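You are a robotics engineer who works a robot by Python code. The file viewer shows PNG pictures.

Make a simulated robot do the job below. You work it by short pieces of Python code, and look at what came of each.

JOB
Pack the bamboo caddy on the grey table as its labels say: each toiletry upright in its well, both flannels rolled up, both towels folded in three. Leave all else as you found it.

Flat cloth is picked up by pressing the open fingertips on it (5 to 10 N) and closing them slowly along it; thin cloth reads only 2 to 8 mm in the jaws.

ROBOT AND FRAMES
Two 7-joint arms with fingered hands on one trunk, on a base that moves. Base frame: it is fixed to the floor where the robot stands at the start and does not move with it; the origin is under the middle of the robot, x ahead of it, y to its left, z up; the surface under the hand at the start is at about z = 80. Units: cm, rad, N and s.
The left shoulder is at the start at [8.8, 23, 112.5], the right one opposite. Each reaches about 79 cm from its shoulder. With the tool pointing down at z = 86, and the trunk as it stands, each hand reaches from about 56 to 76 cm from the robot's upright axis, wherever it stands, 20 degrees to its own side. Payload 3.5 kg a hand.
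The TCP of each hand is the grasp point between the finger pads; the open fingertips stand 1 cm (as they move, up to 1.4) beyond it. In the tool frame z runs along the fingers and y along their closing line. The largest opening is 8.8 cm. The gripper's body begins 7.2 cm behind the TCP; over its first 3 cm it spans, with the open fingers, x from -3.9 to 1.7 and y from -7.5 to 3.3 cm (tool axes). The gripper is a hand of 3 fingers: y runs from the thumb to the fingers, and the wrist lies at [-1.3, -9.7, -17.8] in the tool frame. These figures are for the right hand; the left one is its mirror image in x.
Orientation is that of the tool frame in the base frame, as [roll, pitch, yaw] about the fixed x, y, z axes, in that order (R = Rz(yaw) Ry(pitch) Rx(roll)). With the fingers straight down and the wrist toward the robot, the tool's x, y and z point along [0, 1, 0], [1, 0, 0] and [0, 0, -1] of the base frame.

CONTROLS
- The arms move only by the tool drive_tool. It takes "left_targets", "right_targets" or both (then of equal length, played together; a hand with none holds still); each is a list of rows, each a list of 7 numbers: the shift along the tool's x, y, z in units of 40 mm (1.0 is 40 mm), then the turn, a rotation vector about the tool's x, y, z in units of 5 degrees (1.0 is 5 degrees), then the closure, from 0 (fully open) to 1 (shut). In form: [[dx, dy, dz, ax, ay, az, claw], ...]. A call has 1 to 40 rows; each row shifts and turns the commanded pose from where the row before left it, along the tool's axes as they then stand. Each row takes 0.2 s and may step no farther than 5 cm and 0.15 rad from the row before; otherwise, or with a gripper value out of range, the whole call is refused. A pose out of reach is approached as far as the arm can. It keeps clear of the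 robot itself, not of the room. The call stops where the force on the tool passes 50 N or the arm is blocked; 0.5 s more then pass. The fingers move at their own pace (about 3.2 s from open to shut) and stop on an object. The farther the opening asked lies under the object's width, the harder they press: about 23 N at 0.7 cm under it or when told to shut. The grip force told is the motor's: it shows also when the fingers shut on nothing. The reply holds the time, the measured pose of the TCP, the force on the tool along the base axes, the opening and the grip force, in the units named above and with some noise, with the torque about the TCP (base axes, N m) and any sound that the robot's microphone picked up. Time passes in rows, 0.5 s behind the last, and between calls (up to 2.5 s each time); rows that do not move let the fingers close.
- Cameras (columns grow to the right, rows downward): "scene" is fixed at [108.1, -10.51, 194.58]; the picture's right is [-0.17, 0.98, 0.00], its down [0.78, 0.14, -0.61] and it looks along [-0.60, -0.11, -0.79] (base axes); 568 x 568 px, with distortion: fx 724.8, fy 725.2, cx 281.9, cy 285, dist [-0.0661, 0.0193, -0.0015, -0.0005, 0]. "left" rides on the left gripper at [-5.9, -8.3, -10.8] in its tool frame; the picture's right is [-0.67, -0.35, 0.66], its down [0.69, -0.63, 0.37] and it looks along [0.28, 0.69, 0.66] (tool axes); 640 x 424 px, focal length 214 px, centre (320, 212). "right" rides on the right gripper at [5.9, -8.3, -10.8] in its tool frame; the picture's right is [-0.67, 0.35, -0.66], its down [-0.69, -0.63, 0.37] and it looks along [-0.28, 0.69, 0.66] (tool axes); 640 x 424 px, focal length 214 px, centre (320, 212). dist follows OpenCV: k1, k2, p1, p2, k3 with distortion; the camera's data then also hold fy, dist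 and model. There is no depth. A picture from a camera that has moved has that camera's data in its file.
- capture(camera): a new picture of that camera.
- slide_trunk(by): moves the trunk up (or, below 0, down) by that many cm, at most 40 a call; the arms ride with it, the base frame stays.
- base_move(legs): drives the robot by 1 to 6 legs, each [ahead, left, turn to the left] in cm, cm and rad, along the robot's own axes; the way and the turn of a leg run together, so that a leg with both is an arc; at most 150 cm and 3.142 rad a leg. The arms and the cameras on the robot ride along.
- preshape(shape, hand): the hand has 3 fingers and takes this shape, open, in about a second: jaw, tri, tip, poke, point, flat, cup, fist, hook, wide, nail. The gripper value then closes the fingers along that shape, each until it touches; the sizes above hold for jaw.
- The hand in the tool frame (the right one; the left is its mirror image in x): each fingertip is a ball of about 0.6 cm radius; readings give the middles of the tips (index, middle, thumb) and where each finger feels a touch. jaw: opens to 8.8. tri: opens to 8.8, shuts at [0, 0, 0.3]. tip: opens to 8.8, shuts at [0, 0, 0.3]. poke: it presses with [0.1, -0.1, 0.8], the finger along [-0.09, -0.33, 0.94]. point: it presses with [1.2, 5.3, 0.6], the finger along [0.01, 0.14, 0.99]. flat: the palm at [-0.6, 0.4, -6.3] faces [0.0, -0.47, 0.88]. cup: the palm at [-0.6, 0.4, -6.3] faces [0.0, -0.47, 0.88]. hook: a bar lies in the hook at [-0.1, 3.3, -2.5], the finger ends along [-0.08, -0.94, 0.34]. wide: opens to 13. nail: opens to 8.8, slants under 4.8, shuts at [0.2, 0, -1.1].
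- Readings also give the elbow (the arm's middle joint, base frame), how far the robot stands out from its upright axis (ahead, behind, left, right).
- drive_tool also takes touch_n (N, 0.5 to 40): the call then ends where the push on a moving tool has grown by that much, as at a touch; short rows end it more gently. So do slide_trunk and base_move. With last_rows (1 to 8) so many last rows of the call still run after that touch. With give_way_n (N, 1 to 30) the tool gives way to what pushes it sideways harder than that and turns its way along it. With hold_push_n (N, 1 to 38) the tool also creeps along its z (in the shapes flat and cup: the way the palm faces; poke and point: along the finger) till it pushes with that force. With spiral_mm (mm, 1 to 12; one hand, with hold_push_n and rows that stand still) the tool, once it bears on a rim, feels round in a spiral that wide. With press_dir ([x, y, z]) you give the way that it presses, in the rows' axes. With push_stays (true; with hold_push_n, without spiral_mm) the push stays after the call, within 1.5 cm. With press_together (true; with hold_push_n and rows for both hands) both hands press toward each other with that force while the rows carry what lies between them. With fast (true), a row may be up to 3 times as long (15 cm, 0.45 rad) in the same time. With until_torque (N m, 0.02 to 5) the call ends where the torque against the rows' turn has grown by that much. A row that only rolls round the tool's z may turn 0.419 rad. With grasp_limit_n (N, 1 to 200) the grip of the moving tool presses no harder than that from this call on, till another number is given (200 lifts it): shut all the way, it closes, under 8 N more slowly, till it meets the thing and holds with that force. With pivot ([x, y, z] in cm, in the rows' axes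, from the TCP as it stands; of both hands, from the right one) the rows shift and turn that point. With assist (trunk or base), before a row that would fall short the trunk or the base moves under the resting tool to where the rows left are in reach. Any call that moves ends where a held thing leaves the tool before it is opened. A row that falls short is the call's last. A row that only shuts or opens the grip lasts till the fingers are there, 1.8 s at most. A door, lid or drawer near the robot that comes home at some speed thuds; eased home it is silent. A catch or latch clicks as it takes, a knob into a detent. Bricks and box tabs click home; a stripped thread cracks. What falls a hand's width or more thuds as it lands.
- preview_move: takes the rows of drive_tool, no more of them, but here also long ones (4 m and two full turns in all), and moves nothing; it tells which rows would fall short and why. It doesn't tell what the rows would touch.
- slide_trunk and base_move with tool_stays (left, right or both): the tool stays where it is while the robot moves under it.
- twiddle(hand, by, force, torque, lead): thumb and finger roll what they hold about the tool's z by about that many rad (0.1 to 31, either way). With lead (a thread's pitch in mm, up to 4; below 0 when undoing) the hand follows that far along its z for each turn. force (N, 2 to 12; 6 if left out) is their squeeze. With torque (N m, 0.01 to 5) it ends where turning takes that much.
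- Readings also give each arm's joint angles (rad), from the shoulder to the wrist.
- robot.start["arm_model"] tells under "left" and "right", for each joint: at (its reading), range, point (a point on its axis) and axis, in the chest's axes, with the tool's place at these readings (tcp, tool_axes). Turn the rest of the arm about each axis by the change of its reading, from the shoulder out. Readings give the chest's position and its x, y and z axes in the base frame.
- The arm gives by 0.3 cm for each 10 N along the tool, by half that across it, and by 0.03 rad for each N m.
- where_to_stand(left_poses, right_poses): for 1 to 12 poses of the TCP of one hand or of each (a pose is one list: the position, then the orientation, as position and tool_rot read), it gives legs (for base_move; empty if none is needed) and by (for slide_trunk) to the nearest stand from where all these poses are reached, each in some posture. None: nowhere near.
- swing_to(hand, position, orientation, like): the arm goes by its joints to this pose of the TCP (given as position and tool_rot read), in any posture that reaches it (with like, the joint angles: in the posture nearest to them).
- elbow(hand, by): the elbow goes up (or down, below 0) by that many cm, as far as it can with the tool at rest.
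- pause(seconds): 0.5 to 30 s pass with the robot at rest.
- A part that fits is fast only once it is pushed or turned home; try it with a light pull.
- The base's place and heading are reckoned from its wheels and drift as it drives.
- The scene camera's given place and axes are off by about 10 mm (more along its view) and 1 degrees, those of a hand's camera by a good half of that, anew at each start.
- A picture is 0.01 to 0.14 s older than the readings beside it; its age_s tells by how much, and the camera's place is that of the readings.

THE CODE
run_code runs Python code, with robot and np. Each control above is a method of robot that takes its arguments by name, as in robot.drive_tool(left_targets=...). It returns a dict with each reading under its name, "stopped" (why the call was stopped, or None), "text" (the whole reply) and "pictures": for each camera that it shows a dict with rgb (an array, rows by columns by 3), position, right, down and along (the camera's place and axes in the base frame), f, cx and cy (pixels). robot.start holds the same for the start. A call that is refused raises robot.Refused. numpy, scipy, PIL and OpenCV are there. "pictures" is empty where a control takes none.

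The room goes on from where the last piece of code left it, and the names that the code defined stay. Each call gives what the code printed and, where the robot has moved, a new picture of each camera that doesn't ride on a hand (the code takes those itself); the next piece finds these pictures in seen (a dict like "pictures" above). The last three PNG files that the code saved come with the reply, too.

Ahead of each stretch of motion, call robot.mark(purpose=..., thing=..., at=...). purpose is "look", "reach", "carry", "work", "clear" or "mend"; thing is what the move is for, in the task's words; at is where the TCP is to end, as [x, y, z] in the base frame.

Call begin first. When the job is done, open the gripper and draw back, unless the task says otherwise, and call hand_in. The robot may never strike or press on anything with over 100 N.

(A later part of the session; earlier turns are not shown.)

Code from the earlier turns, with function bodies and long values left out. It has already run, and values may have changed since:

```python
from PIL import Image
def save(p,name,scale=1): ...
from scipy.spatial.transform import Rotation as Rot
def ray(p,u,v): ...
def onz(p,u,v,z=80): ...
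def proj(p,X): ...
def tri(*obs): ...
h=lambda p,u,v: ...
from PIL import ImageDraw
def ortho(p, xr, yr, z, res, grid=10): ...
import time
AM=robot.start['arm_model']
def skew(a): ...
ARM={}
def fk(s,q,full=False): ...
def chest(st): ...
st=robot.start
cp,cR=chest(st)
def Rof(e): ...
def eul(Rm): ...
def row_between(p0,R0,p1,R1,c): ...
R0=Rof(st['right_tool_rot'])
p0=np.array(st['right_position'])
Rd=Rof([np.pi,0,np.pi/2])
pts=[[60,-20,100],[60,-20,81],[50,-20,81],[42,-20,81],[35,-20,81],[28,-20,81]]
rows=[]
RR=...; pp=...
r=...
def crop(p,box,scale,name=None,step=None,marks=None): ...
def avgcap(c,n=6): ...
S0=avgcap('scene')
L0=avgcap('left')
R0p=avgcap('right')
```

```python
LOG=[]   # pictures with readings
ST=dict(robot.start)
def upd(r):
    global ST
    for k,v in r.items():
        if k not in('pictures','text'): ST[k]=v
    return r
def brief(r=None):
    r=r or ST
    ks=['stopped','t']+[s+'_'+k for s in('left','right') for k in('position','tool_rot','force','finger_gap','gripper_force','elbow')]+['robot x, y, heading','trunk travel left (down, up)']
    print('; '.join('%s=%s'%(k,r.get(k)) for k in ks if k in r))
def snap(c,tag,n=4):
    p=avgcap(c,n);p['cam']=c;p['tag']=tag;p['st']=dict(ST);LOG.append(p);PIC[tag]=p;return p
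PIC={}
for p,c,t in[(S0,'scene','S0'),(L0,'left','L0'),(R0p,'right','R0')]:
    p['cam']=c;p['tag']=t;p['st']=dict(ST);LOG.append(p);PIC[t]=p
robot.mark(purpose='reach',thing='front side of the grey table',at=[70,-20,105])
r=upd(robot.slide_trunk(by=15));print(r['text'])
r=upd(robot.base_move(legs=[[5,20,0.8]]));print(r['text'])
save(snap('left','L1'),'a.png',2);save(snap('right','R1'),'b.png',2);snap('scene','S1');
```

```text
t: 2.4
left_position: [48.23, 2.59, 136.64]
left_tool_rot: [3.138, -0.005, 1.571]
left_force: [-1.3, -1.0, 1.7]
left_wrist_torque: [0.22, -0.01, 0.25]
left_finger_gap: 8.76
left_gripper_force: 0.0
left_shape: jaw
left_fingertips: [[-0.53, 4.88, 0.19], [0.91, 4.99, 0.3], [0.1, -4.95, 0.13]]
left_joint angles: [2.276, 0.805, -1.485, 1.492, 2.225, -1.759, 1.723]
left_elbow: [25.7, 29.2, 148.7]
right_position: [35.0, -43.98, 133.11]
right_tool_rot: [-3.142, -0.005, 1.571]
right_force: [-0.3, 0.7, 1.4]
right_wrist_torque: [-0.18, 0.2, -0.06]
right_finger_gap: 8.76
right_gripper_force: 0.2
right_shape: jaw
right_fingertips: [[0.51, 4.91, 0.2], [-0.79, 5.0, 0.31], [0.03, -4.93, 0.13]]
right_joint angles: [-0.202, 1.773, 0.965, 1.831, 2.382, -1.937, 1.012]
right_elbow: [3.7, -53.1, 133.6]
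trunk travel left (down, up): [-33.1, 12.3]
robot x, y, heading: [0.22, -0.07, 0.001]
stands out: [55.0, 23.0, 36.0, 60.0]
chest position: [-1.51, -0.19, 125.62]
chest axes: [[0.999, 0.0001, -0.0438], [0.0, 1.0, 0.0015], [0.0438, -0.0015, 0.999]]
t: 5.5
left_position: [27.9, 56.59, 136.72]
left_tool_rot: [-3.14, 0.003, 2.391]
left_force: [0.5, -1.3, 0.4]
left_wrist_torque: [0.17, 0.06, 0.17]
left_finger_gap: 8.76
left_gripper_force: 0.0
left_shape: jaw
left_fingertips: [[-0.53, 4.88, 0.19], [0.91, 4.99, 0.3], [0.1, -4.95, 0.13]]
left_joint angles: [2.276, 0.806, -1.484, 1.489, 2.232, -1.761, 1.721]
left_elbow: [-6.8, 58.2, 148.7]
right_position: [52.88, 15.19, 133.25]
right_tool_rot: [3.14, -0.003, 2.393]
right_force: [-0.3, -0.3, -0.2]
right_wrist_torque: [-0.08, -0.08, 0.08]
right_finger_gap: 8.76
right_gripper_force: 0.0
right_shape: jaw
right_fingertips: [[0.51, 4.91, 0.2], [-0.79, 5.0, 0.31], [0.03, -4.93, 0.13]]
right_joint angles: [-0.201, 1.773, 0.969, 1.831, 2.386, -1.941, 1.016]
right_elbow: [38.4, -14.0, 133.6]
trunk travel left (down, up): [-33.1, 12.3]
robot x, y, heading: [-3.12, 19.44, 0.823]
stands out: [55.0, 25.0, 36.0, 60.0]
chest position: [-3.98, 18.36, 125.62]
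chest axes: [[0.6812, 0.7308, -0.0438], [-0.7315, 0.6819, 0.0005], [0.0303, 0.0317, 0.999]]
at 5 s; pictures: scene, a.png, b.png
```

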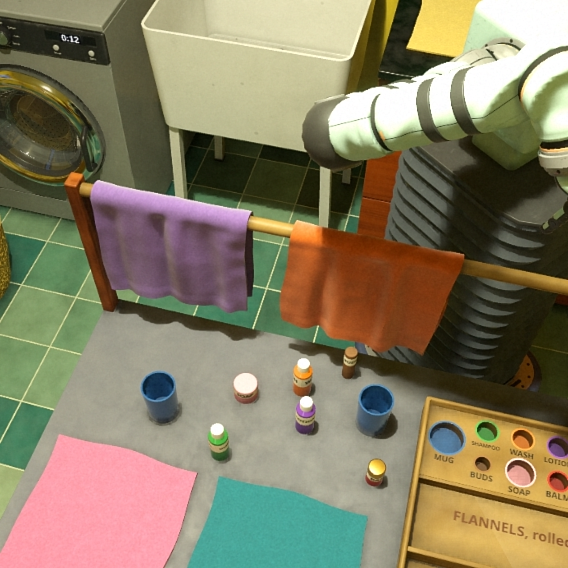

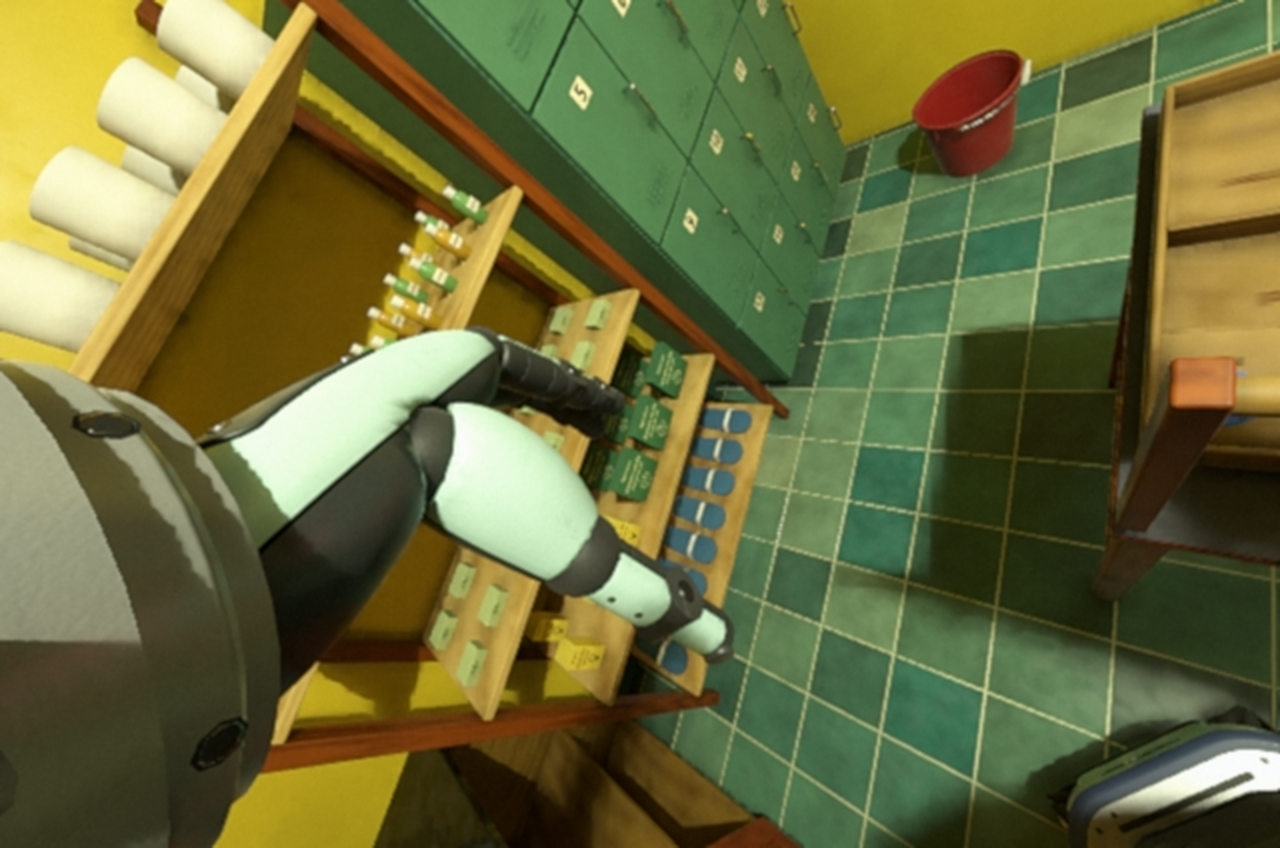

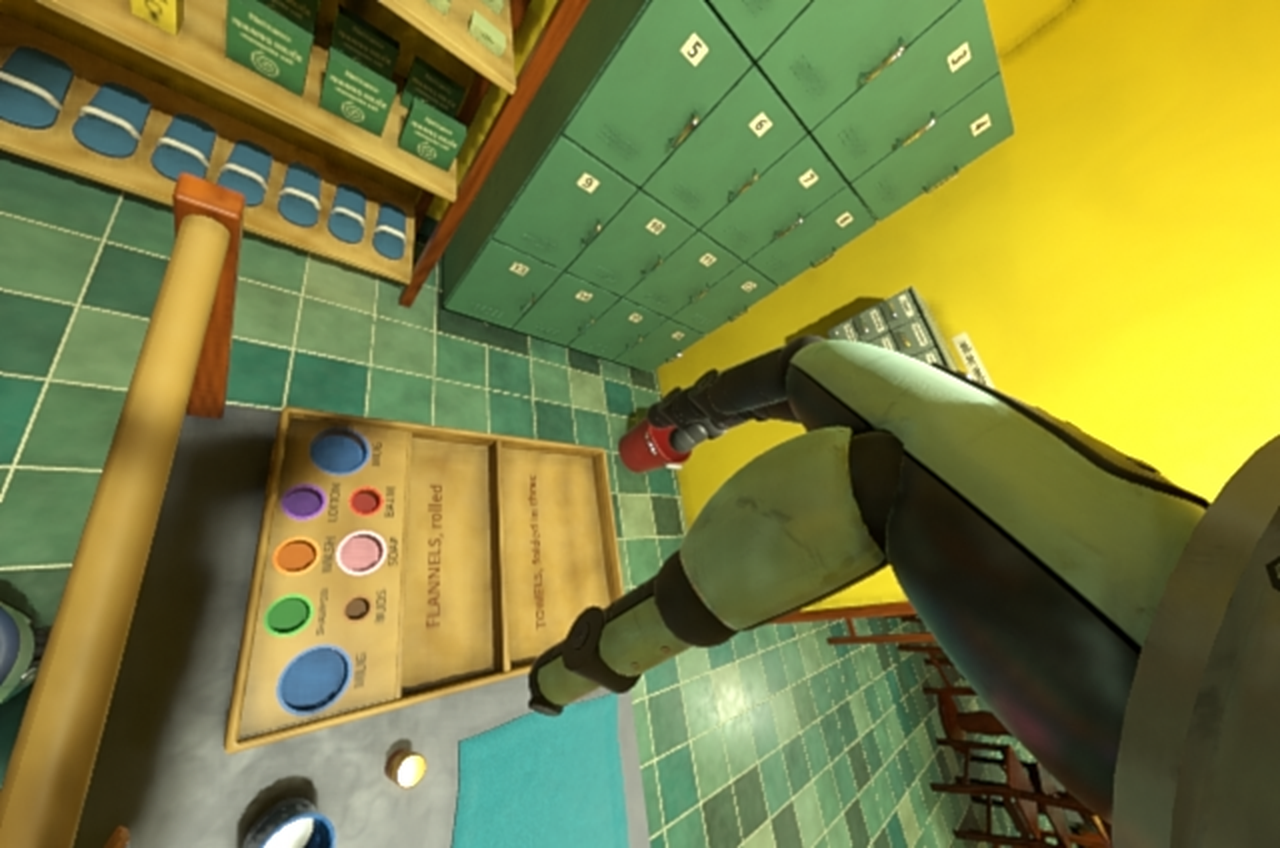

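```python
L1,R1,S1=PIC['L1'],PIC['R1'],PIC['S1']
ortho(L1,(-80,240),(-40,180),0,0.3,20).save('a.png')
ortho(R1,(-80,240),(-40,180),0,0.3,20).save('b.png')
print('post top',tri(h(L1,1203,382),h(R1,210,197)))
print('shelf foot',tri(h(L1,787,415),h(R1,405,305)),onz(*h(L1,787,415),0),onz(*h(L1,715,702),0))
print('table leg foot',onz(*h(L1,1105,597),0))
print('caddy far-left',tri(h(L1,1166,86),h(R1,605,450)))
print('locker corner',tri(h(L1,793,375),h(R1,445,307)))
print('table far-left',onz(*h(L1,1146,107),80),'near-left',onz(*h(L1,1108,530),80))
print('wheel',onz(*h(L1,1055,797),5),onz(*h(L1,1250,708),5),onz(S1,360,350,5),onz(S1,538,375,5))
```

```text
post top (array([ 41.14,  40.77, 114.16]), [0.82, 0.82])
shelf foot (array([ 83.37, 116.95,   8.03]), [2.39, 2.39]) [ 89.04 122.82   0.  ] [-16.46 130.53   0.  ]
table leg foot [42.44 39.19  0.  ]
caddy far-left (array([95.09, 36.37, 84.51]), [1.32, 1.32])
locker corner (array([ 91.82, 109.72,  22.23]), [2.67, 2.67])
table far-left [99.47 37.81 80.  ] near-left [40.81 42.78 80.  ]
wheel [-0.06 47.44  5.  ] [27.14 21.94  5.  ] [-15.28  -7.62   5.  ] [-15.49  46.92   5.  ]
at 5 s; pictures: a.png, b.png
```

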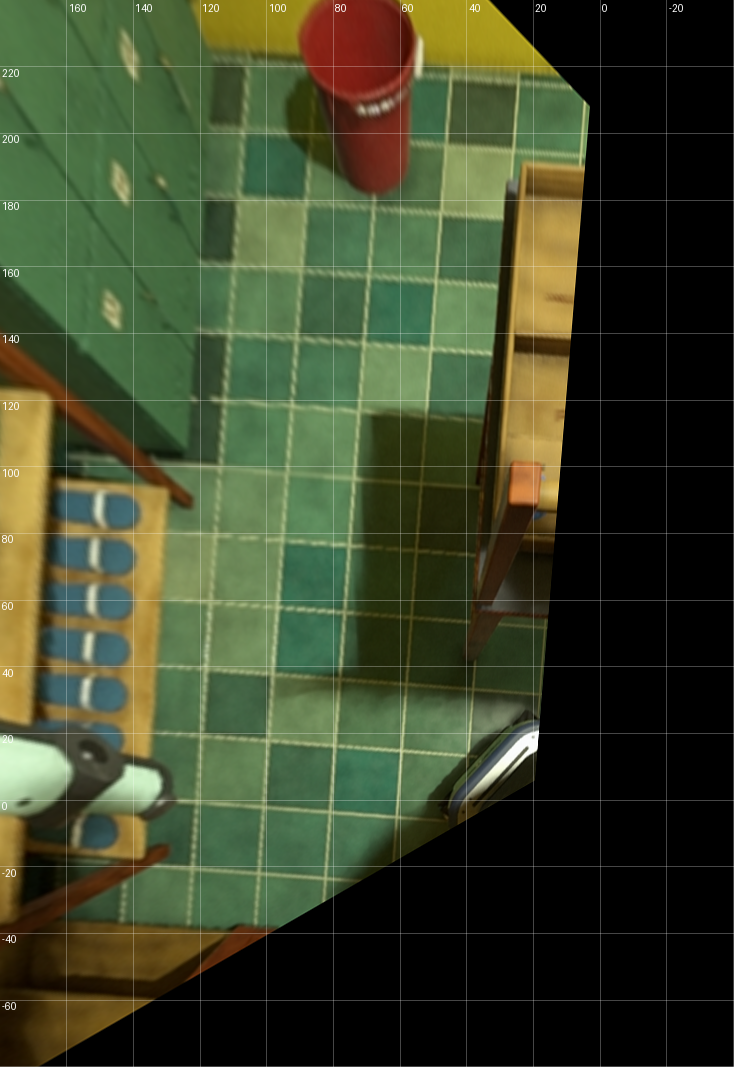

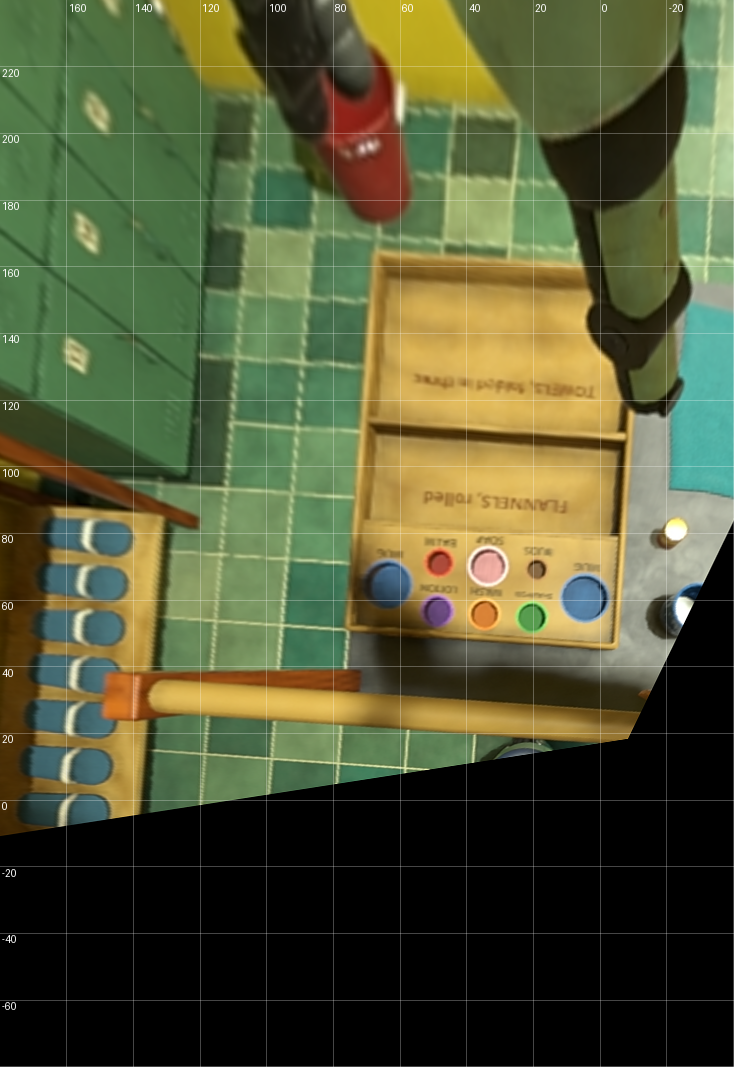

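```python
from scipy.optimize import least_squares
from scipy.ndimage import map_coordinates, gaussian_filter
def circle_fit(p,c,r,win=0.35,n=72,arc=None,show=None,pol=None):
    """fit a horizontal circle edge near (c,r); returns centre (in plane), radius, rms, n"""
    img=np.asarray(p['rgb']).astype(float);c=np.array(c,float)
    th=np.linspace(0,2*np.pi,n,endpoint=False) if arc is None else np.linspace(arc[0],arc[1],n)
    for it in range(4):
        w=win if it<2 else win*0.6
        rs=r+np.linspace(-w,w,41)
        Pw=np.stack([c[0]+np.outer(np.cos(th),rs),c[1]+np.outer(np.sin(th),rs),np.full((n,41),c[2])],-1)
        uv=proj(p,Pw.reshape(-1,3))
        ins=((uv[:,0]>1)&(uv[:,0]<img.shape[1]-2)&(uv[:,1]>1)&(uv[:,1]<img.shape[0]-2)).reshape(n,41).all(1)
        col=np.stack([map_coordinates(img[...,k],[uv[:,1],uv[:,0]],order=3,mode='nearest') for k in range(3)],-1).reshape(n,41,3)
        g=np.gradient(gaussian_filter(col,(0.7,1.5,0),mode='nearest'),axis=1)
        g=np.linalg.norm(g,axis=2) if pol is None else g@np.array(pol,float)
        k=np.argmax(g[:,1:-1],1)+1;ok=(k>1)&(k<39)&ins
        re=rs[k];E=np.stack([c[0]+re*np.cos(th),c[1]+re*np.sin(th)],1)[ok]
        if len(E)<8: return None
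        f=least_squares(lambda x:np.hypot(E[:,0]-x[0],E[:,1]-x[1])-x[2],[c[0],c[1],r],loss='cauchy',f_scale=0.04)
        c[:2]=f.x[:2];r=f.x[2]
    return c,r,float(np.median(np.abs(f.fun))),len(E)
OBS={}  # (tag,name)->(u,v)
def ob(tag,name,u,v): OBS[(tag,name)]=(u,v)
def ob2(tag,name,u,v): OBS[(tag,name)]=(u/2-.5+.25,v/2-.5+.25)
def obc(tag,name,X,Y,box,sc): OBS[(tag,name)]=(box[0]+X/sc-.5,box[1]+Y/sc-.5)
for n_,X,Y in[('mug2',129,231),('soap',520,217),('wash',781,127),('lotion',794,299),('shampoo',392,421),('buds',996,74),('mug1',1108,291),('balm',1112,592),('pinkNL',303,619),('tealNR',400,633)]: obc('S0',n_,X,Y,(130,335),4.5)
for n_,X,Y in[('wMUG1',343,316),('wSHAM',585,276),('wWASH',799,325),('wLOT',1013,373),('wBUDS',557,474),('wSOAP',784,524),('wBALM',1011,578),('cadNR',224,67)]: obc('S0',n_,X,Y,(390,385),6)
for n_,X,Y in[('wMUG1',644,638),('wSHAM',563,763),('wWASH',466,817),('wLOT',374,866),('wBUDS',504,636),('wMUG2',267,855),('cadNR',826,728),('cadNL',232,1017),('cadFR',352,58),('balm',704,348),('tealNL',654,282),('tealFL',459,22)]: obc('L0',n_,X,Y,(270,160),4.5)
for n_,u,v in[('pinkNR',118,870),('tealNL',735,1032),('postR',149,358)]: ob2('S0',n_,u,v)
for n_,u,v in[('pinkFL',901,188),('pinkFR',1090,18),('tealNR',1033,303),('tealFR',880,212),('shampoo',1089,263),('lotion',1027,425),('wash',1151,474),('buds',1108,601),('soap',1227,387),('mug1',938,540),('tabFR',1083,3)]: ob2('L0',n_,u,v)
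for n_,u,v in[('pinkNR',575,480),('pinkNL',447,343),('tealNL',259,145),('tealFR',538,265),('tealFL',430,133),('pinkFL',555,282),('pinkFR',646,392),('shampoo',425,303),('balm',189,114),('mug2',471,416),('postR',718,722),('cadFR',408,68)]: ob2('R0',n_,u,v)
for n_,u,v in[('wMUG1',314,680),('wSHAM',289,615),('wWASH',295,555),('wLOT',303,502),('wBUDS',357,608),('wMUG2',340,451),('wSOAP',361,552),('wBALM',366,501),('cadNR',226,752),('cadNL',284,407),('cadFL',606,449),('balm',408,769),('tealNL',458,742),('tealFL',617,694),('postL',210,194)]: ob2('R1',n_,u,v)
for n_,u,v in[('cadFL',1165,85),('postL',1203,382)]: ob2('L1',n_,u,v)
crop(L0,(270,170,390,350),6,'a.png',10,marks=None)
crop(R0p,(250,170,370,370),6,'b.png',10)
crop(S0,(60,140,480,370),2.8,'c.png',20)
```

```text
at 5 s; pictures: a.png, b.png, c.png
```

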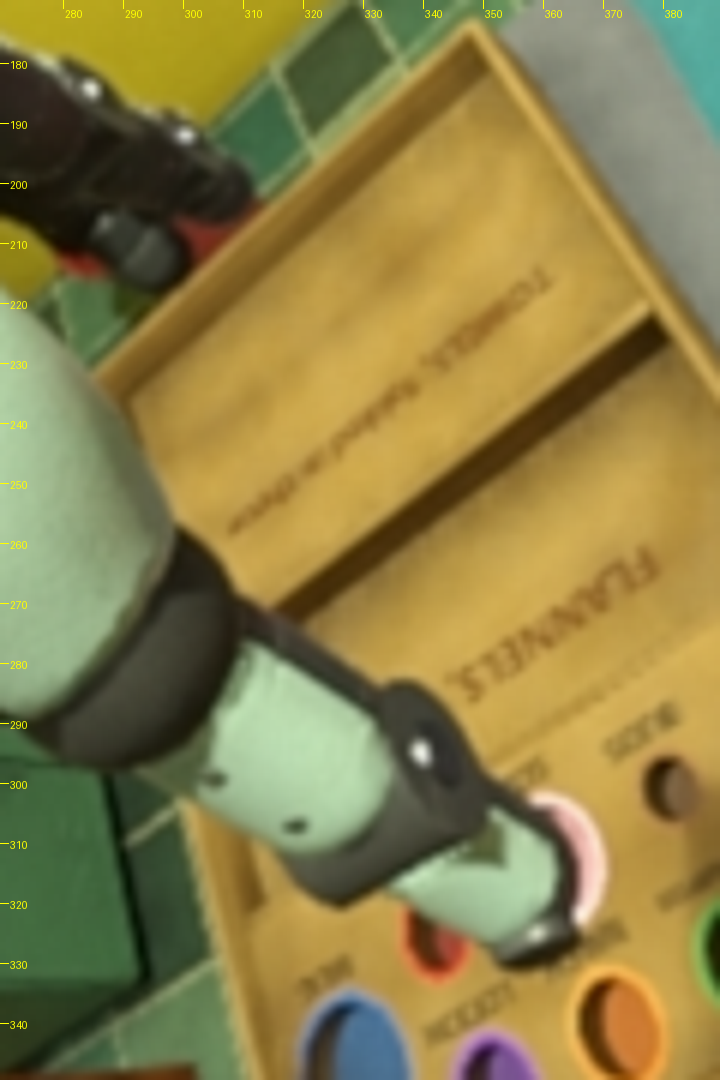

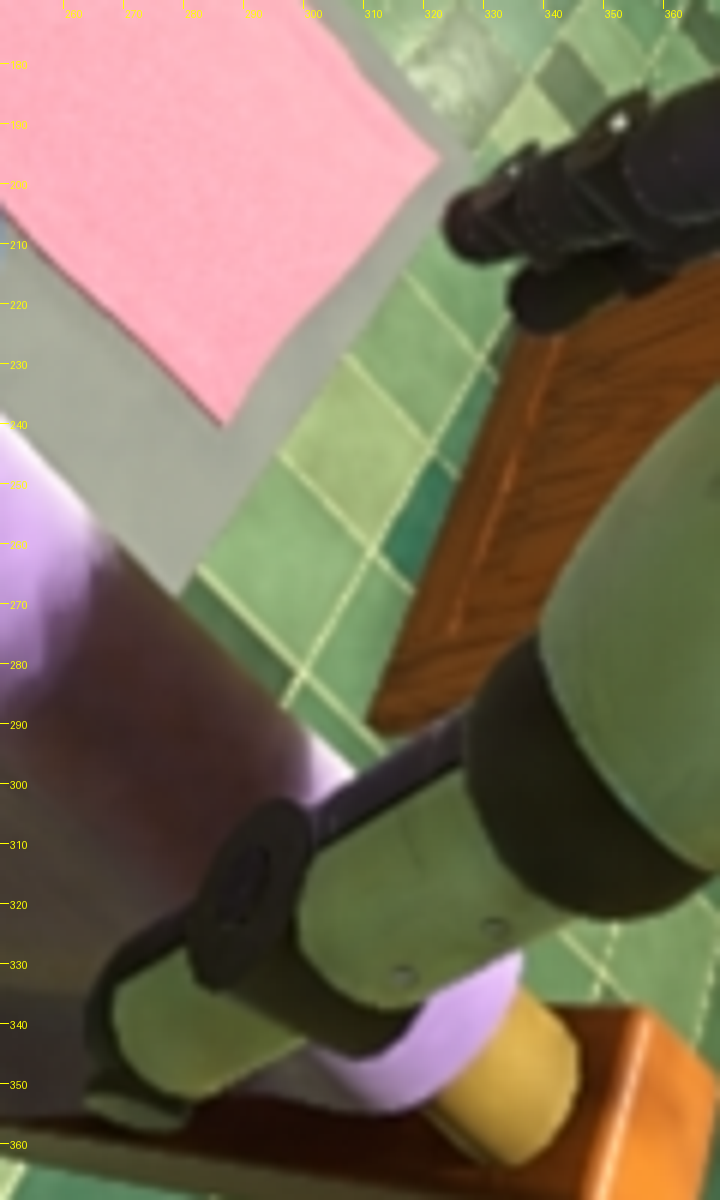

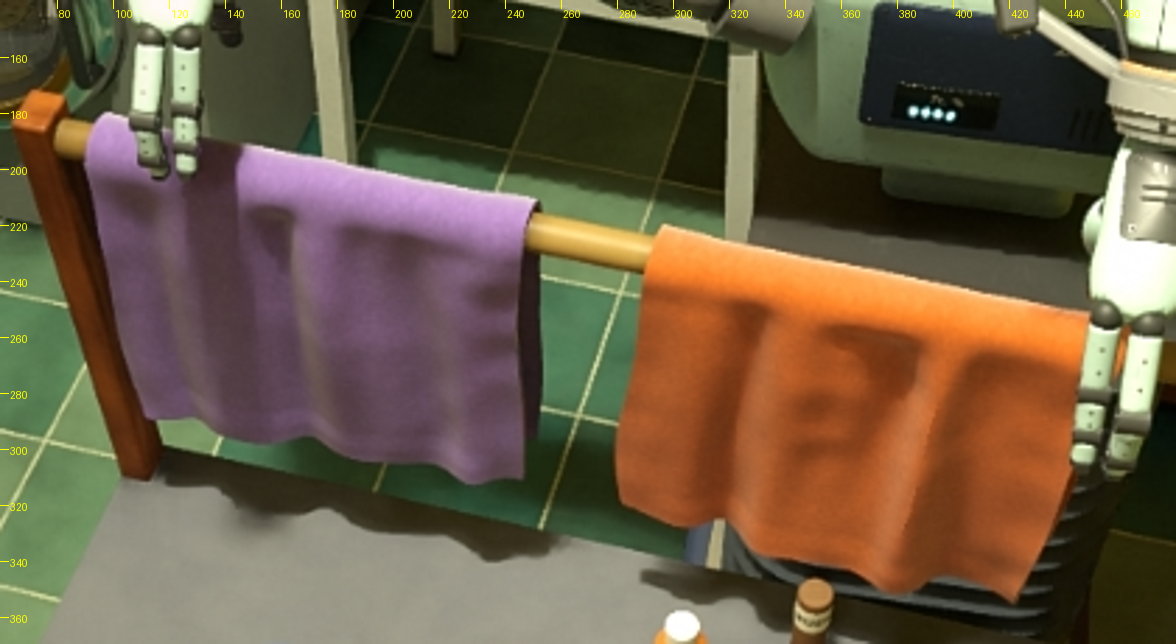

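```python
CAL={'scene':np.zeros(6),'left':np.zeros(6),'right':np.zeros(6)}
STAND={0:np.zeros(3),1:np.zeros(3)}; STAND_C={0:np.zeros(2),1:np.array([-3.1,19.4])}
for t in('S0','L0','R0'):PIC[t]['stand']=0
for t in('S1','L1','R1'):PIC[t]['stand']=1
def Rz(a): c,s=np.cos(a),np.sin(a);return np.array([[c,-s,0],[s,c,0],[0,0,1.]])
def told2w(X,k,sd=None):
    d=STAND[k] if sd is None else sd;c=np.r_[STAND_C[k],0];return (np.array(X)-c)@Rz(d[2]).T+c+np.r_[d[:2],0]
def w2told(X,k):
    d=STAND[k];c=np.r_[STAND_C[k],0];return (np.array(X)-c-np.r_[d[:2],0])@Rz(d[2])+c
def corr(p,cal=None,sd=None,world=True):
    """picture with corrected camera pose (world frame, or the told frame of its stand)"""
    cal=CAL[p['cam']] if cal is None else cal
    M=np.stack([p['right'],p['down'],p['along']],1);U,_,Vt=np.linalg.svd(M);M=U@Vt
    pos=np.array(p['position'])+M@cal[:3];M=M@Rot.from_rotvec(cal[3:]).as_matrix()
    if p['cam']!='scene' and world:
        d=STAND[p['stand']] if sd is None else sd
        pos=told2w(pos,p['stand'],d);M=Rz(d[2])@M
    q=dict(p);q.update(position=pos,right=M[:,0],down=M[:,1],along=M[:,2]);return q
def toolpose(st,s): return np.array(st[s+'_position']),Rof(st[s+'_tool_rot'])
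TIPOBS=[('L0','left',0,304.5,200.5,1.5),('L0','left',1,295,212.5,1.5),('R0','right',0,329,207.5,1.5),('R0','right',1,339.5,219.5,1.5),
        ('L0','left',2,357,321,4),('R0','right',2,272,349,4),
        ('S0','right',0,125.3,199,1.5),('S0','right',1,115.5,200,1.5),('S0','left',0,446.5,305.5,1.5),('S0','left',1,458.5,307,1.5)]
ZGROUP={'flan':['pinkNL','pinkNR','pinkFL','pinkFR','tealNL','tealNR','tealFL','tealFR'],'deck':['wMUG1','wMUG2','wSHAM','wWASH','wLOT','wBUDS','wSOAP','wBALM'],
        'rim':['cadNR','cadNL','cadFR','cadFL'],'bott':['wash','lotion','shampoo'],'mug':['mug1','mug2'],'post':['postL','postR']}
ZPRIOR={'flan':(80.3,0.5)}
SIG={}
PT={}
def BA(verbose=True,extra=None):
    global PT,ZG
    from collections import Counter
    cnt=Counter(n for t,n in OBS)
    ing={n:g for g,l in ZGROUP.items() for n in l}
    names=[n for n in cnt if cnt[n]>=2]
    obs=[(t,n,uv) for (t,n),uv in OBS.items() if n in names]
    for n in names:
        if n not in PT: PT[n]=tri(*[(corr(PIC[t]),*uv) for t,m,uv in obs if m==n])[0]
    cams=['scene','left','right'];sts=[k for k in STAND if k!=0];gs=[g for g in ZGROUP if any(n in names for n in ZGROUP[g])]
    x0=np.concatenate([CAL[c] for c in cams]+[STAND[k] for k in sts]+[[np.mean([PT[n][2] for n in ZGROUP[g] if n in names]) for g in gs]]+[PT[n] for n in names])
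    tags=sorted(set(t for t,_,_ in obs)|set(t[0] for t in TIPOBS))
    byt={t:([names.index(n) for tt,n,_ in obs if tt==t],np.array([uv for tt,n,uv in obs if tt==t]).reshape(-1,2),np.array([SIG.get((t,n),0.7) for tt,n,uv in obs if tt==t])) for t in tags}
    def unpack(x):
        cal={c:x[6*i:6*i+6] for i,c in enumerate(cams)};o=18
        sd={k:x[o+3*i:o+3*i+3] for i,k in enumerate(sts)};sd[0]=np.zeros(3);o+=3*len(sts)
        zg=dict(zip(gs,x[o:o+len(gs)]));o+=len(gs)
        return cal,sd,zg,x[o:].reshape(-1,3)
    def f(x):
        cal,sd,zg,X=unpack(x);res=[];C={}
        for t in tags:
            p=PIC[t];C[t]=q=corr(p,cal[p['cam']],sd[p['stand']]);idx,uv,sg=byt[t]
            if len(idx): res.append(((proj(q,X[idx])-uv)/sg[:,None]).ravel())
        for t,s,i,u,v,sg in TIPOBS:
            p=PIC[t];tp,tR=toolpose(p['st'],s);Xt=told2w(tp+tR@np.array(p['st'][s+'_fingertips'][i]),p['stand'],sd[p['stand']])
            res.append((proj(C[t],Xt)[0]-[u,v])/sg)
        res.append(cal['scene']/[1,1,1.5,.0175,.0175,.0175])
        for c in('left','right'):res.append(cal[c]/[.5,.5,.5,.01,.01,.01])
        for k in sts:res.append(sd[k]/[3,3,.04])
        res.append([(X[i][2]-zg[ing[n]])/0.05 for i,n in enumerate(names) if n in ing])
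        res.append([(zg[g]-m)/s for g,(m,s) in ZPRIOR.items() if g in zg])
        if extra: res.append(extra(cal,sd,zg,dict(zip(names,X))))
        return np.concatenate([np.ravel(r) for r in res])
    sol=least_squares(f,x0,loss='soft_l1',f_scale=1.5,x_scale='jac')
    cal,sd,ZG,X=unpack(sol.x);CAL.update({c:v.copy() for c,v in cal.items()});STAND.update({k:v.copy() for k,v in sd.items()});PT.update(dict(zip(names,X.copy())))
    try: cov=np.linalg.inv(sol.jac.T@sol.jac);sdv=np.sqrt(np.diag(cov))
    except Exception: sdv=np.zeros(len(x0))
    if verbose:
        for i,c in enumerate(cams):print(c,CAL[c][:3],np.degrees(CAL[c][3:]),'sd',sdv[6*i:6*i+3],np.degrees(sdv[6*i+3:6*i+6]))
        print({k:np.round(v,3).tolist() for k,v in STAND.items()});print({g:round(z,2) for g,z in ZG.items()})
        for t in tags:
            idx,uv,sg=byt[t]
            if len(idx):
                e=np.linalg.norm(proj(corr(PIC[t]),X[idx])-uv,axis=1);print(t,'rms %.2f'%np.sqrt((e**2).mean()),[(names[i],round(float(v),1)) for i,v in zip(idx,e) if v>1.3])
    return sol
t0=time.time();BA();print(time.time()-t0)
for n in PT:print(n,PT[n])
```

```text
scene [1.01 0.28 1.43] [-0.54  0.48 -0.32] sd [0.52 0.64 0.34] [0.38 0.28 0.18]
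left [ 0.01 -0.11 -0.15] [-1.06  0.68  0.39] sd [0.13 0.11 0.17] [0.28 0.25 0.2 ]
right [ 0.06 -0.29  0.99] [-0.14  0.54 -0.12] sd [0.12 0.12 0.19] [0.25 0.29 0.17]
{0: [0.0, 0.0, 0.0], 1: [-0.363, -0.273, -0.006]}
{'flan': np.float64(80.54), 'deck': np.float64(83.05), 'rim': np.float64(84.35), 'bott': np.float64(89.08), 'mug': np.float64(88.21), 'post': np.float64(113.98)}
L0 rms 0.63 [('cadNR', 2.7)]
L1 rms 0.26 []
R0 rms 0.40 []
R1 rms 0.45 []
S0 rms 0.38 []
3.264840841293335
mug2 [ 52.89 -38.72  88.21]
soap [ 47.31 -25.41  83.78]
wash [ 44.73 -16.    89.09]
lotion [ 51.79 -14.32  89.09]
shampoo [ 58.97 -27.38  89.08]
buds [40.24 -8.19 87.82]
mug1 [48.94 -3.17 88.21]
balm [59.1  -1.66 85.05]
pinkNL [ 63.34 -30.34  80.54]
tealNR [ 63.24 -26.64  80.54]
wMUG1 [51.1   9.39 83.05]
wSHAM [48.81 16.1  83.05]
wWASH [49.21 22.07 83.04]
wLOT [49.71 27.98 83.05]
wBUDS [54.86 15.42 83.05]
wSOAP [55.28 21.57 83.05]
wBALM [55.83 27.66 83.05]
cadNR [44.71  5.52 84.35]
wMUG2 [53.12 34.18 83.05]
cadNL [47.5  38.94 84.35]
cadFR [91.91  1.95 84.36]
tealNL [65.73 -2.1  80.54]
tealFL [90.44 -5.01 80.55]
pinkNR [ 61.14 -54.88  80.54]
postR [ 33.39 -54.48 113.99]
pinkFL [ 87.99 -32.97  80.54]
pinkFR [ 85.79 -57.53  80.55]
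tealFR [ 87.67 -29.17  80.54]
cadFL [94.92 35.21 84.35]
postL [ 41.29  39.97 113.97]
at 5 s; pictures: none, as the robot has not moved
```

```python
def setT():
    global TO,TR,TH
    v=PT['postL']-PT['postR'];v2=PT['cadNL']-PT['cadNR'];v3=PT['cadFL']-PT['cadFR']
    TH=np.mean([np.arctan2(w[1],w[0]) for w in(v,v,v2,v3)])+np.pi/2
    TR=Rz(TH);TO=np.r_[PT['cadFR'][:2],0]
setT()
def w2t(X): return (np.array(X)-TO)@TR
def t2w(X): return np.array(X)@TR.T+TO
print(TH)
for n in PT:print(n,w2t(PT[n]))
cS,cL0,cR0,cR1,cL1=[corr(PIC[t]) for t in('S0','L0','R0','R1','L1')]
print('table edge',[w2t(onz(*h(cL0,u,v),80.3)) for u,v in[(1083,3),(708,348),(800,263),(668,822)]],[w2t(onz(*h(cR0,u,v),80.3)) for u,v in[(657,392),(405,90),(556,537)]],w2t(onz(*h(cS,206,622),80.3)),w2t(onz(*h(cS,1000,762),80.3)))
# column model on S1
q=corr(PIC['S1']);im=Image.fromarray(PIC['S1']['rgb']).crop((340,80,568,420));sc=3.5;im=im.resize((int(im.width*sc),int(im.height*sc)),Image.BICUBIC);d=ImageDraw.Draw(im)
for z,col in[(30,'red'),(60,'yellow'),(80,'cyan'),(100,'magenta')]:
    B=np.array([[20,20,z],[20,-20,z],[-20,-20,z],[-20,20,z],[20,20,z]])@Rz(0.823).T+[-3.12,19.44,0]
    uv=(proj(q,told2w(B,1))+.5-[340,80])*sc;d.line([tuple(x) for x in uv],fill=col)
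im.save('a.png')
```

```text
3.0564724010242155
mug2 [35.42 43.84 88.21]
soap [42.11 31.05 83.78]
wash [45.48 21.89 89.09]
lotion [38.59 19.62 89.09]
shampoo [30.33 32.02 89.08]
buds [50.61 14.49 87.82]
mug1 [42.38  8.75 88.21]
balm [32.38  6.38 85.05]
pinkNL [25.72 34.6  80.54]
tealNR [26.13 30.93 80.54]
wMUG1 [41.29 -3.95 83.05]
wSHAM [ 44.14 -10.44  83.05]
wWASH [ 44.25 -16.42  83.04]
wLOT [ 44.25 -22.35  83.05]
wBUDS [ 38.06 -10.27  83.05]
wSOAP [ 38.16 -16.44  83.05]
wBALM [ 38.13 -22.55  83.05]
cadNR [47.33  0.46 84.35]
wMUG2 [ 41.39 -28.82  83.05]
cadNL [ 47.39 -33.08  84.35]
cadFR [ 0.    0.   84.36]
tealNL [25.74  6.26 80.54]
tealFL [ 0.87  7.05 80.55]
pinkNR [25.83 59.24 80.54]
postR [ 53.51  61.2  113.99]
pinkFL [ 0.93 35.13 80.54]
pinkFR [ 1.04 59.78 80.55]
tealFR [ 1.58 31.36 80.54]
cadFL [ -0.17 -33.39  84.35]
postL [ 53.67 -33.59 113.97]
table edge [array([-2. , 61.8, 80.3]), array([-1.78,  0.71, 80.3 ]), array([-1.9 , 19.88, 80.3 ]), array([ 52.42, -34.71,  80.3 ])] [array([-1.59, 61.37, 80.3 ]), array([-1.39, -0.44, 80.3 ]), array([33.96, 61.75, 80.3 ])] [51.81 62.35 80.3 ] [ 56.15 -12.3   80.3 ]
at 5 s; pictures: a.png
```

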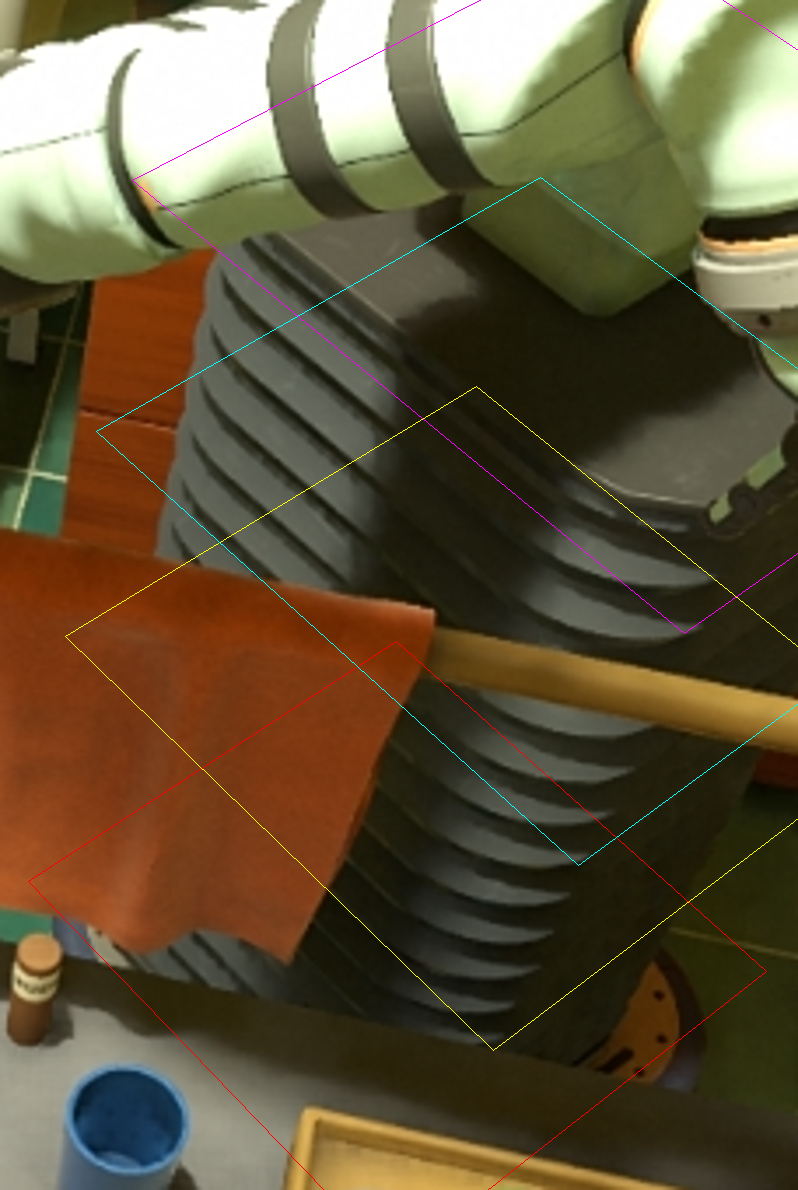

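```python
def legs_for(wps,start=None):
    cur=np.array(start if start is not None else ST['robot x, y, heading'],float);legs=[];path=[]
    for w in wps:
        dth=(w[2]-cur[2]+np.pi)%(2*np.pi)-np.pi
        d=Rz(cur[2])[:2,:2].T@(np.array(w[:2])-cur[:2])
        V=lambda t:np.eye(2) if abs(t)<1e-6 else np.array([[np.sin(t),-(1-np.cos(t))],[1-np.cos(t),np.sin(t)]])/t
        v=np.linalg.solve(V(dth),d);legs.append([round(float(v[0]),2),round(float(v[1]),2),round(float(dth),4)])
        for s in np.linspace(0,1,15): path.append([*(cur[:2]+Rz(cur[2])[:2,:2]@V(dth*s)@(v*s)),cur[2]+dth*s])
        cur=np.array([w[0],w[1],cur[2]+dth])
    return legs,np.array(path)
fin=t2w([-40,24,0])
wps=[[42,79,-0.085],[104,74,-0.085],[143,30,-1.65],[fin[0],fin[1],TH]]
legs,path=legs_for(wps);print(legs,fin)
im=Image.new('RGB',(900,900),'white');d=ImageDraw.Draw(im)
px=lambda X:((150-X[1])*3,(230-X[0])*3)
def poly(Xs,col): d.line([px(x) for x in list(Xs)+[Xs[0]]],fill=col)
poly([t2w(x) for x in[[-1.8,-34.8,0],[-1.8,62,0],[56.2,62,0],[56.2,-34.8,0]]],'black')
poly([(-16,130),(88,122),(210,114),(210,-20),(215,-20),(215,150),(-16,150)],'black');poly([(175,58),(175,85),(205,85),(205,58)],'red');poly([(98,-117),(220,-128)],'black');poly([(-40,110),(-48,20)],'black')
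for x,y,t in path:
    poly([Rz(t)[:2,:2]@c+[x,y] for c in np.array([[24,23],[24,-23],[-24,-23],[-24,23]])],'blue')
    for c,col in[([30,35],'green'),([55,3],'orange'),([41,-46],'orange'),([3,-60],'magenta')]:
        u,v=px(Rz(t)[:2,:2]@c+[x,y]);d.ellipse([u-2,v-2,u+2,v+2],fill=col)
im.save('a.png')
```

```text
[[65.8, 40.66, -0.908], [62.2, 0.28, 0.0], [65.24, 1.43, -1.565], [51.06, 37.4, -1.5767]] [129.72 -25.37   0.  ]
at 5 s; pictures: a.png
```

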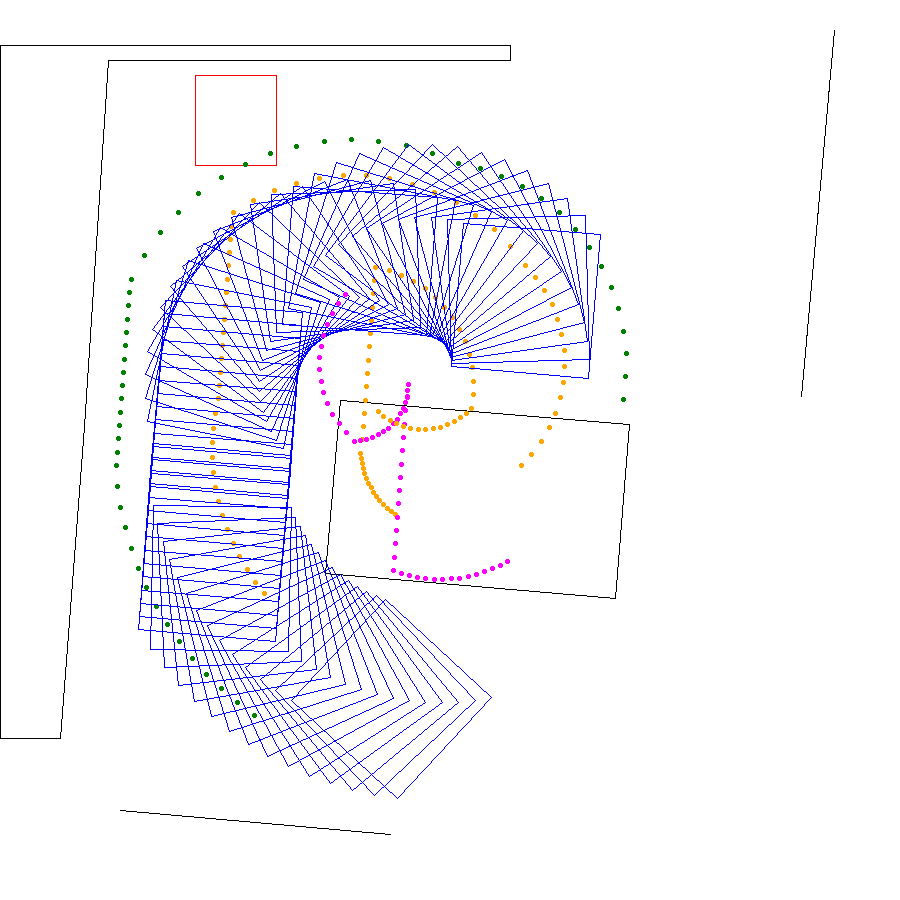

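```python
wps=[[2,62,0.5],[45,78,-0.085]]
legs,path=legs_for(wps);print(legs)
def clear_table(path):
    m=1e9
    for x,y,t in path:
        for c in[t2w([56.2,-34.8,0]),t2w([-1.8,-34.8,0])]:
            q=np.abs(Rz(t)[:2,:2].T@(c[:2]-[x,y]))-[24,23];m=min(m,np.linalg.norm(np.maximum(q,0)))
    return m
print('clear',clear_table(path),'max y of left elbow',max((Rz(t)[:2,:2]@[30,35]+[x,y])[1] for x,y,t in path))
assert clear_table(path)>6
robot.mark(purpose='reach',thing='front side of the grey table',at=[85,-20,133])
r=upd(robot.base_move(legs=legs));brief(r)
save(snap('left','L1b',1),'a.png',1.5);save(snap('right','R1b',2),'b.png',1.5)
```

```text
[[30.32, 30.57, -0.323], [46.03, 6.9, -0.585]]
clear 7.4350953144844825 max y of left elbow 113.73011509230258
stopped=None; t=10.7; left_position=[92.35, 74.2, 136.9]; left_tool_rot=[3.14, 0.002, 1.457]; left_force=[0.3, -1.2, 1.0]; left_finger_gap=8.76; left_gripper_force=0.0; left_elbow=[73.4, 103.3, 148.7]; right_position=[73.9, 29.49, 133.33]; right_tool_rot=[3.136, -0.005, 1.457]; right_force=[1.4, 0.0, -1.0]; right_finger_gap=8.76; right_gripper_force=0.1; right_elbow=[42.1, 23.9, 133.59]; robot x, y, heading=[44.36, 77.03, -0.109]; trunk travel left (down, up)=[-33.1, 12.3]
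at 11 s; pictures: scene, a.png, b.png
```

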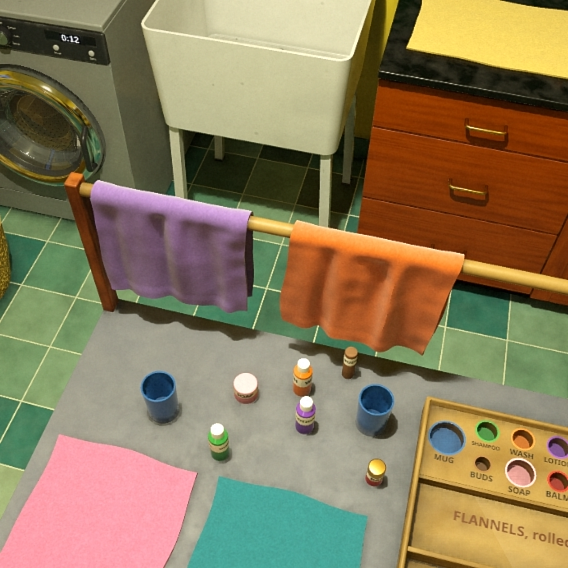

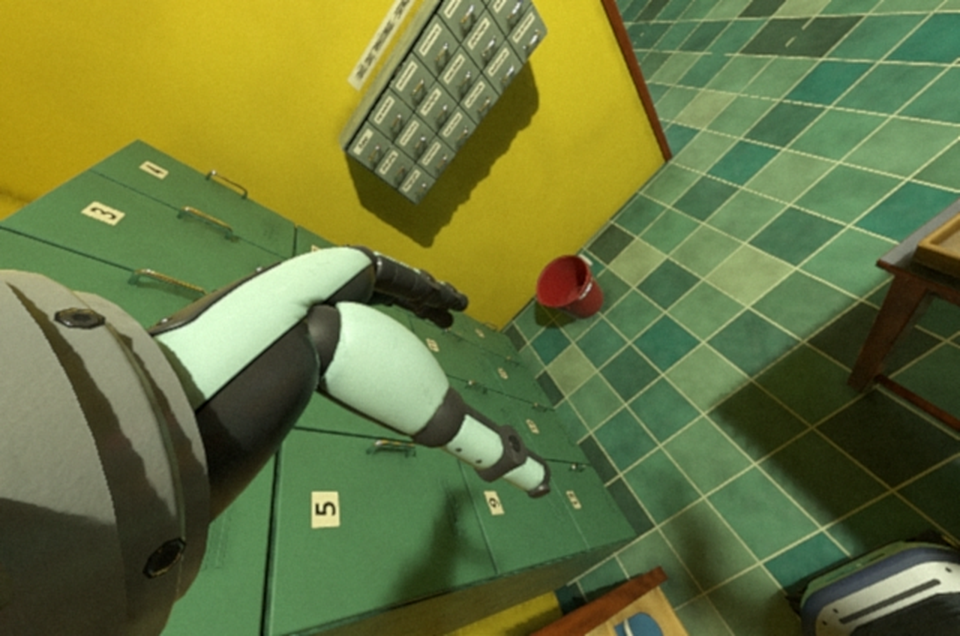

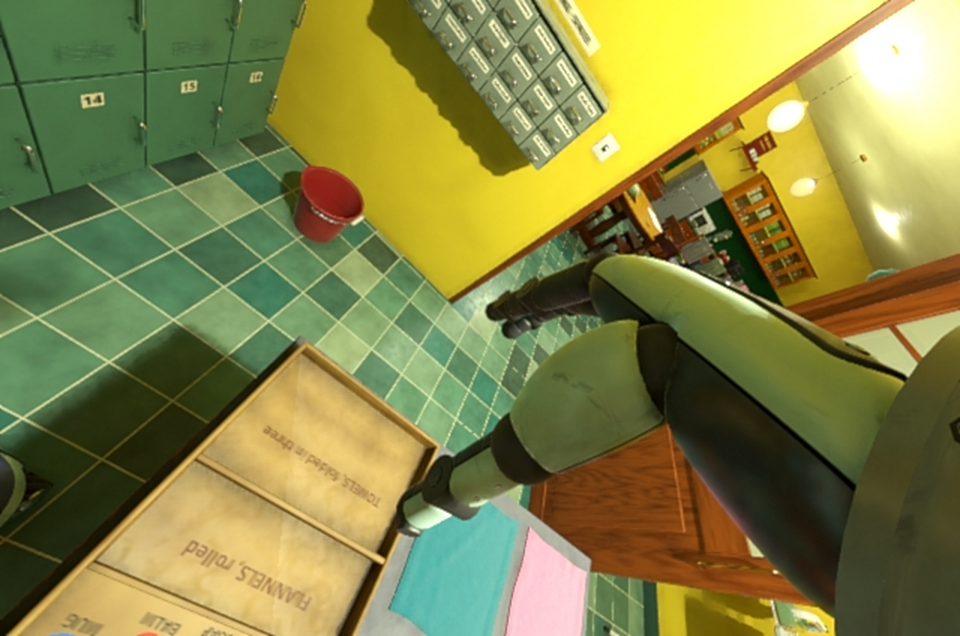

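```python
p=PIC['R1b'];p['stand']=1
q=corr(p);print('cadFL seen at',onz(q,302/1.5,343/1.5,84.35),PT['cadFL'])
fin=t2w([-38,24,0])
wps=[[102,72,-0.085],[141,30,-1.65],[fin[0],fin[1],TH]]
legs,path=legs_for(wps);print(legs,clear_table(path))
r=upd(robot.base_move(legs=legs));brief(r)
STAND[2]=STAND[1].copy();STAND_C[2]=np.array(ST['robot x, y, heading'][:2])
for c,t in[('left','L2'),('right','R2'),('scene','S2')]: snap(c,t)['stand']=2
save(PIC['L2'],'a.png',2);save(PIC['R2'],'b.png',2)
```

```text
cadFL seen at [92.98 33.86 84.35] [94.92 35.21 84.35]
[[57.86, 0.58, 0.024], [63.55, 2.87, -1.565], [50.93, 37.26, -1.5767]] 12.503948316509131
stopped=None; t=21.9; left_position=[76.88, -19.13, 136.83]; left_tool_rot=[-3.142, 0.0, -1.723]; left_force=[-1.5, -0.5, 0.6]; left_finger_gap=8.76; left_gripper_force=0.1; left_elbow=[94.9, -48.9, 148.7]; right_position=[96.96, 24.85, 133.24]; right_tool_rot=[3.138, -0.007, -1.721]; right_force=[-0.8, -1.3, 0.0]; right_finger_gap=8.76; right_gripper_force=0.1; right_elbow=[129.1, 29.21, 133.6]; robot x, y, heading=[125.0, -24.01, 2.987]; trunk travel left (down, up)=[-33.1, 12.3]
at 22 s; pictures: scene, a.png, b.png
```

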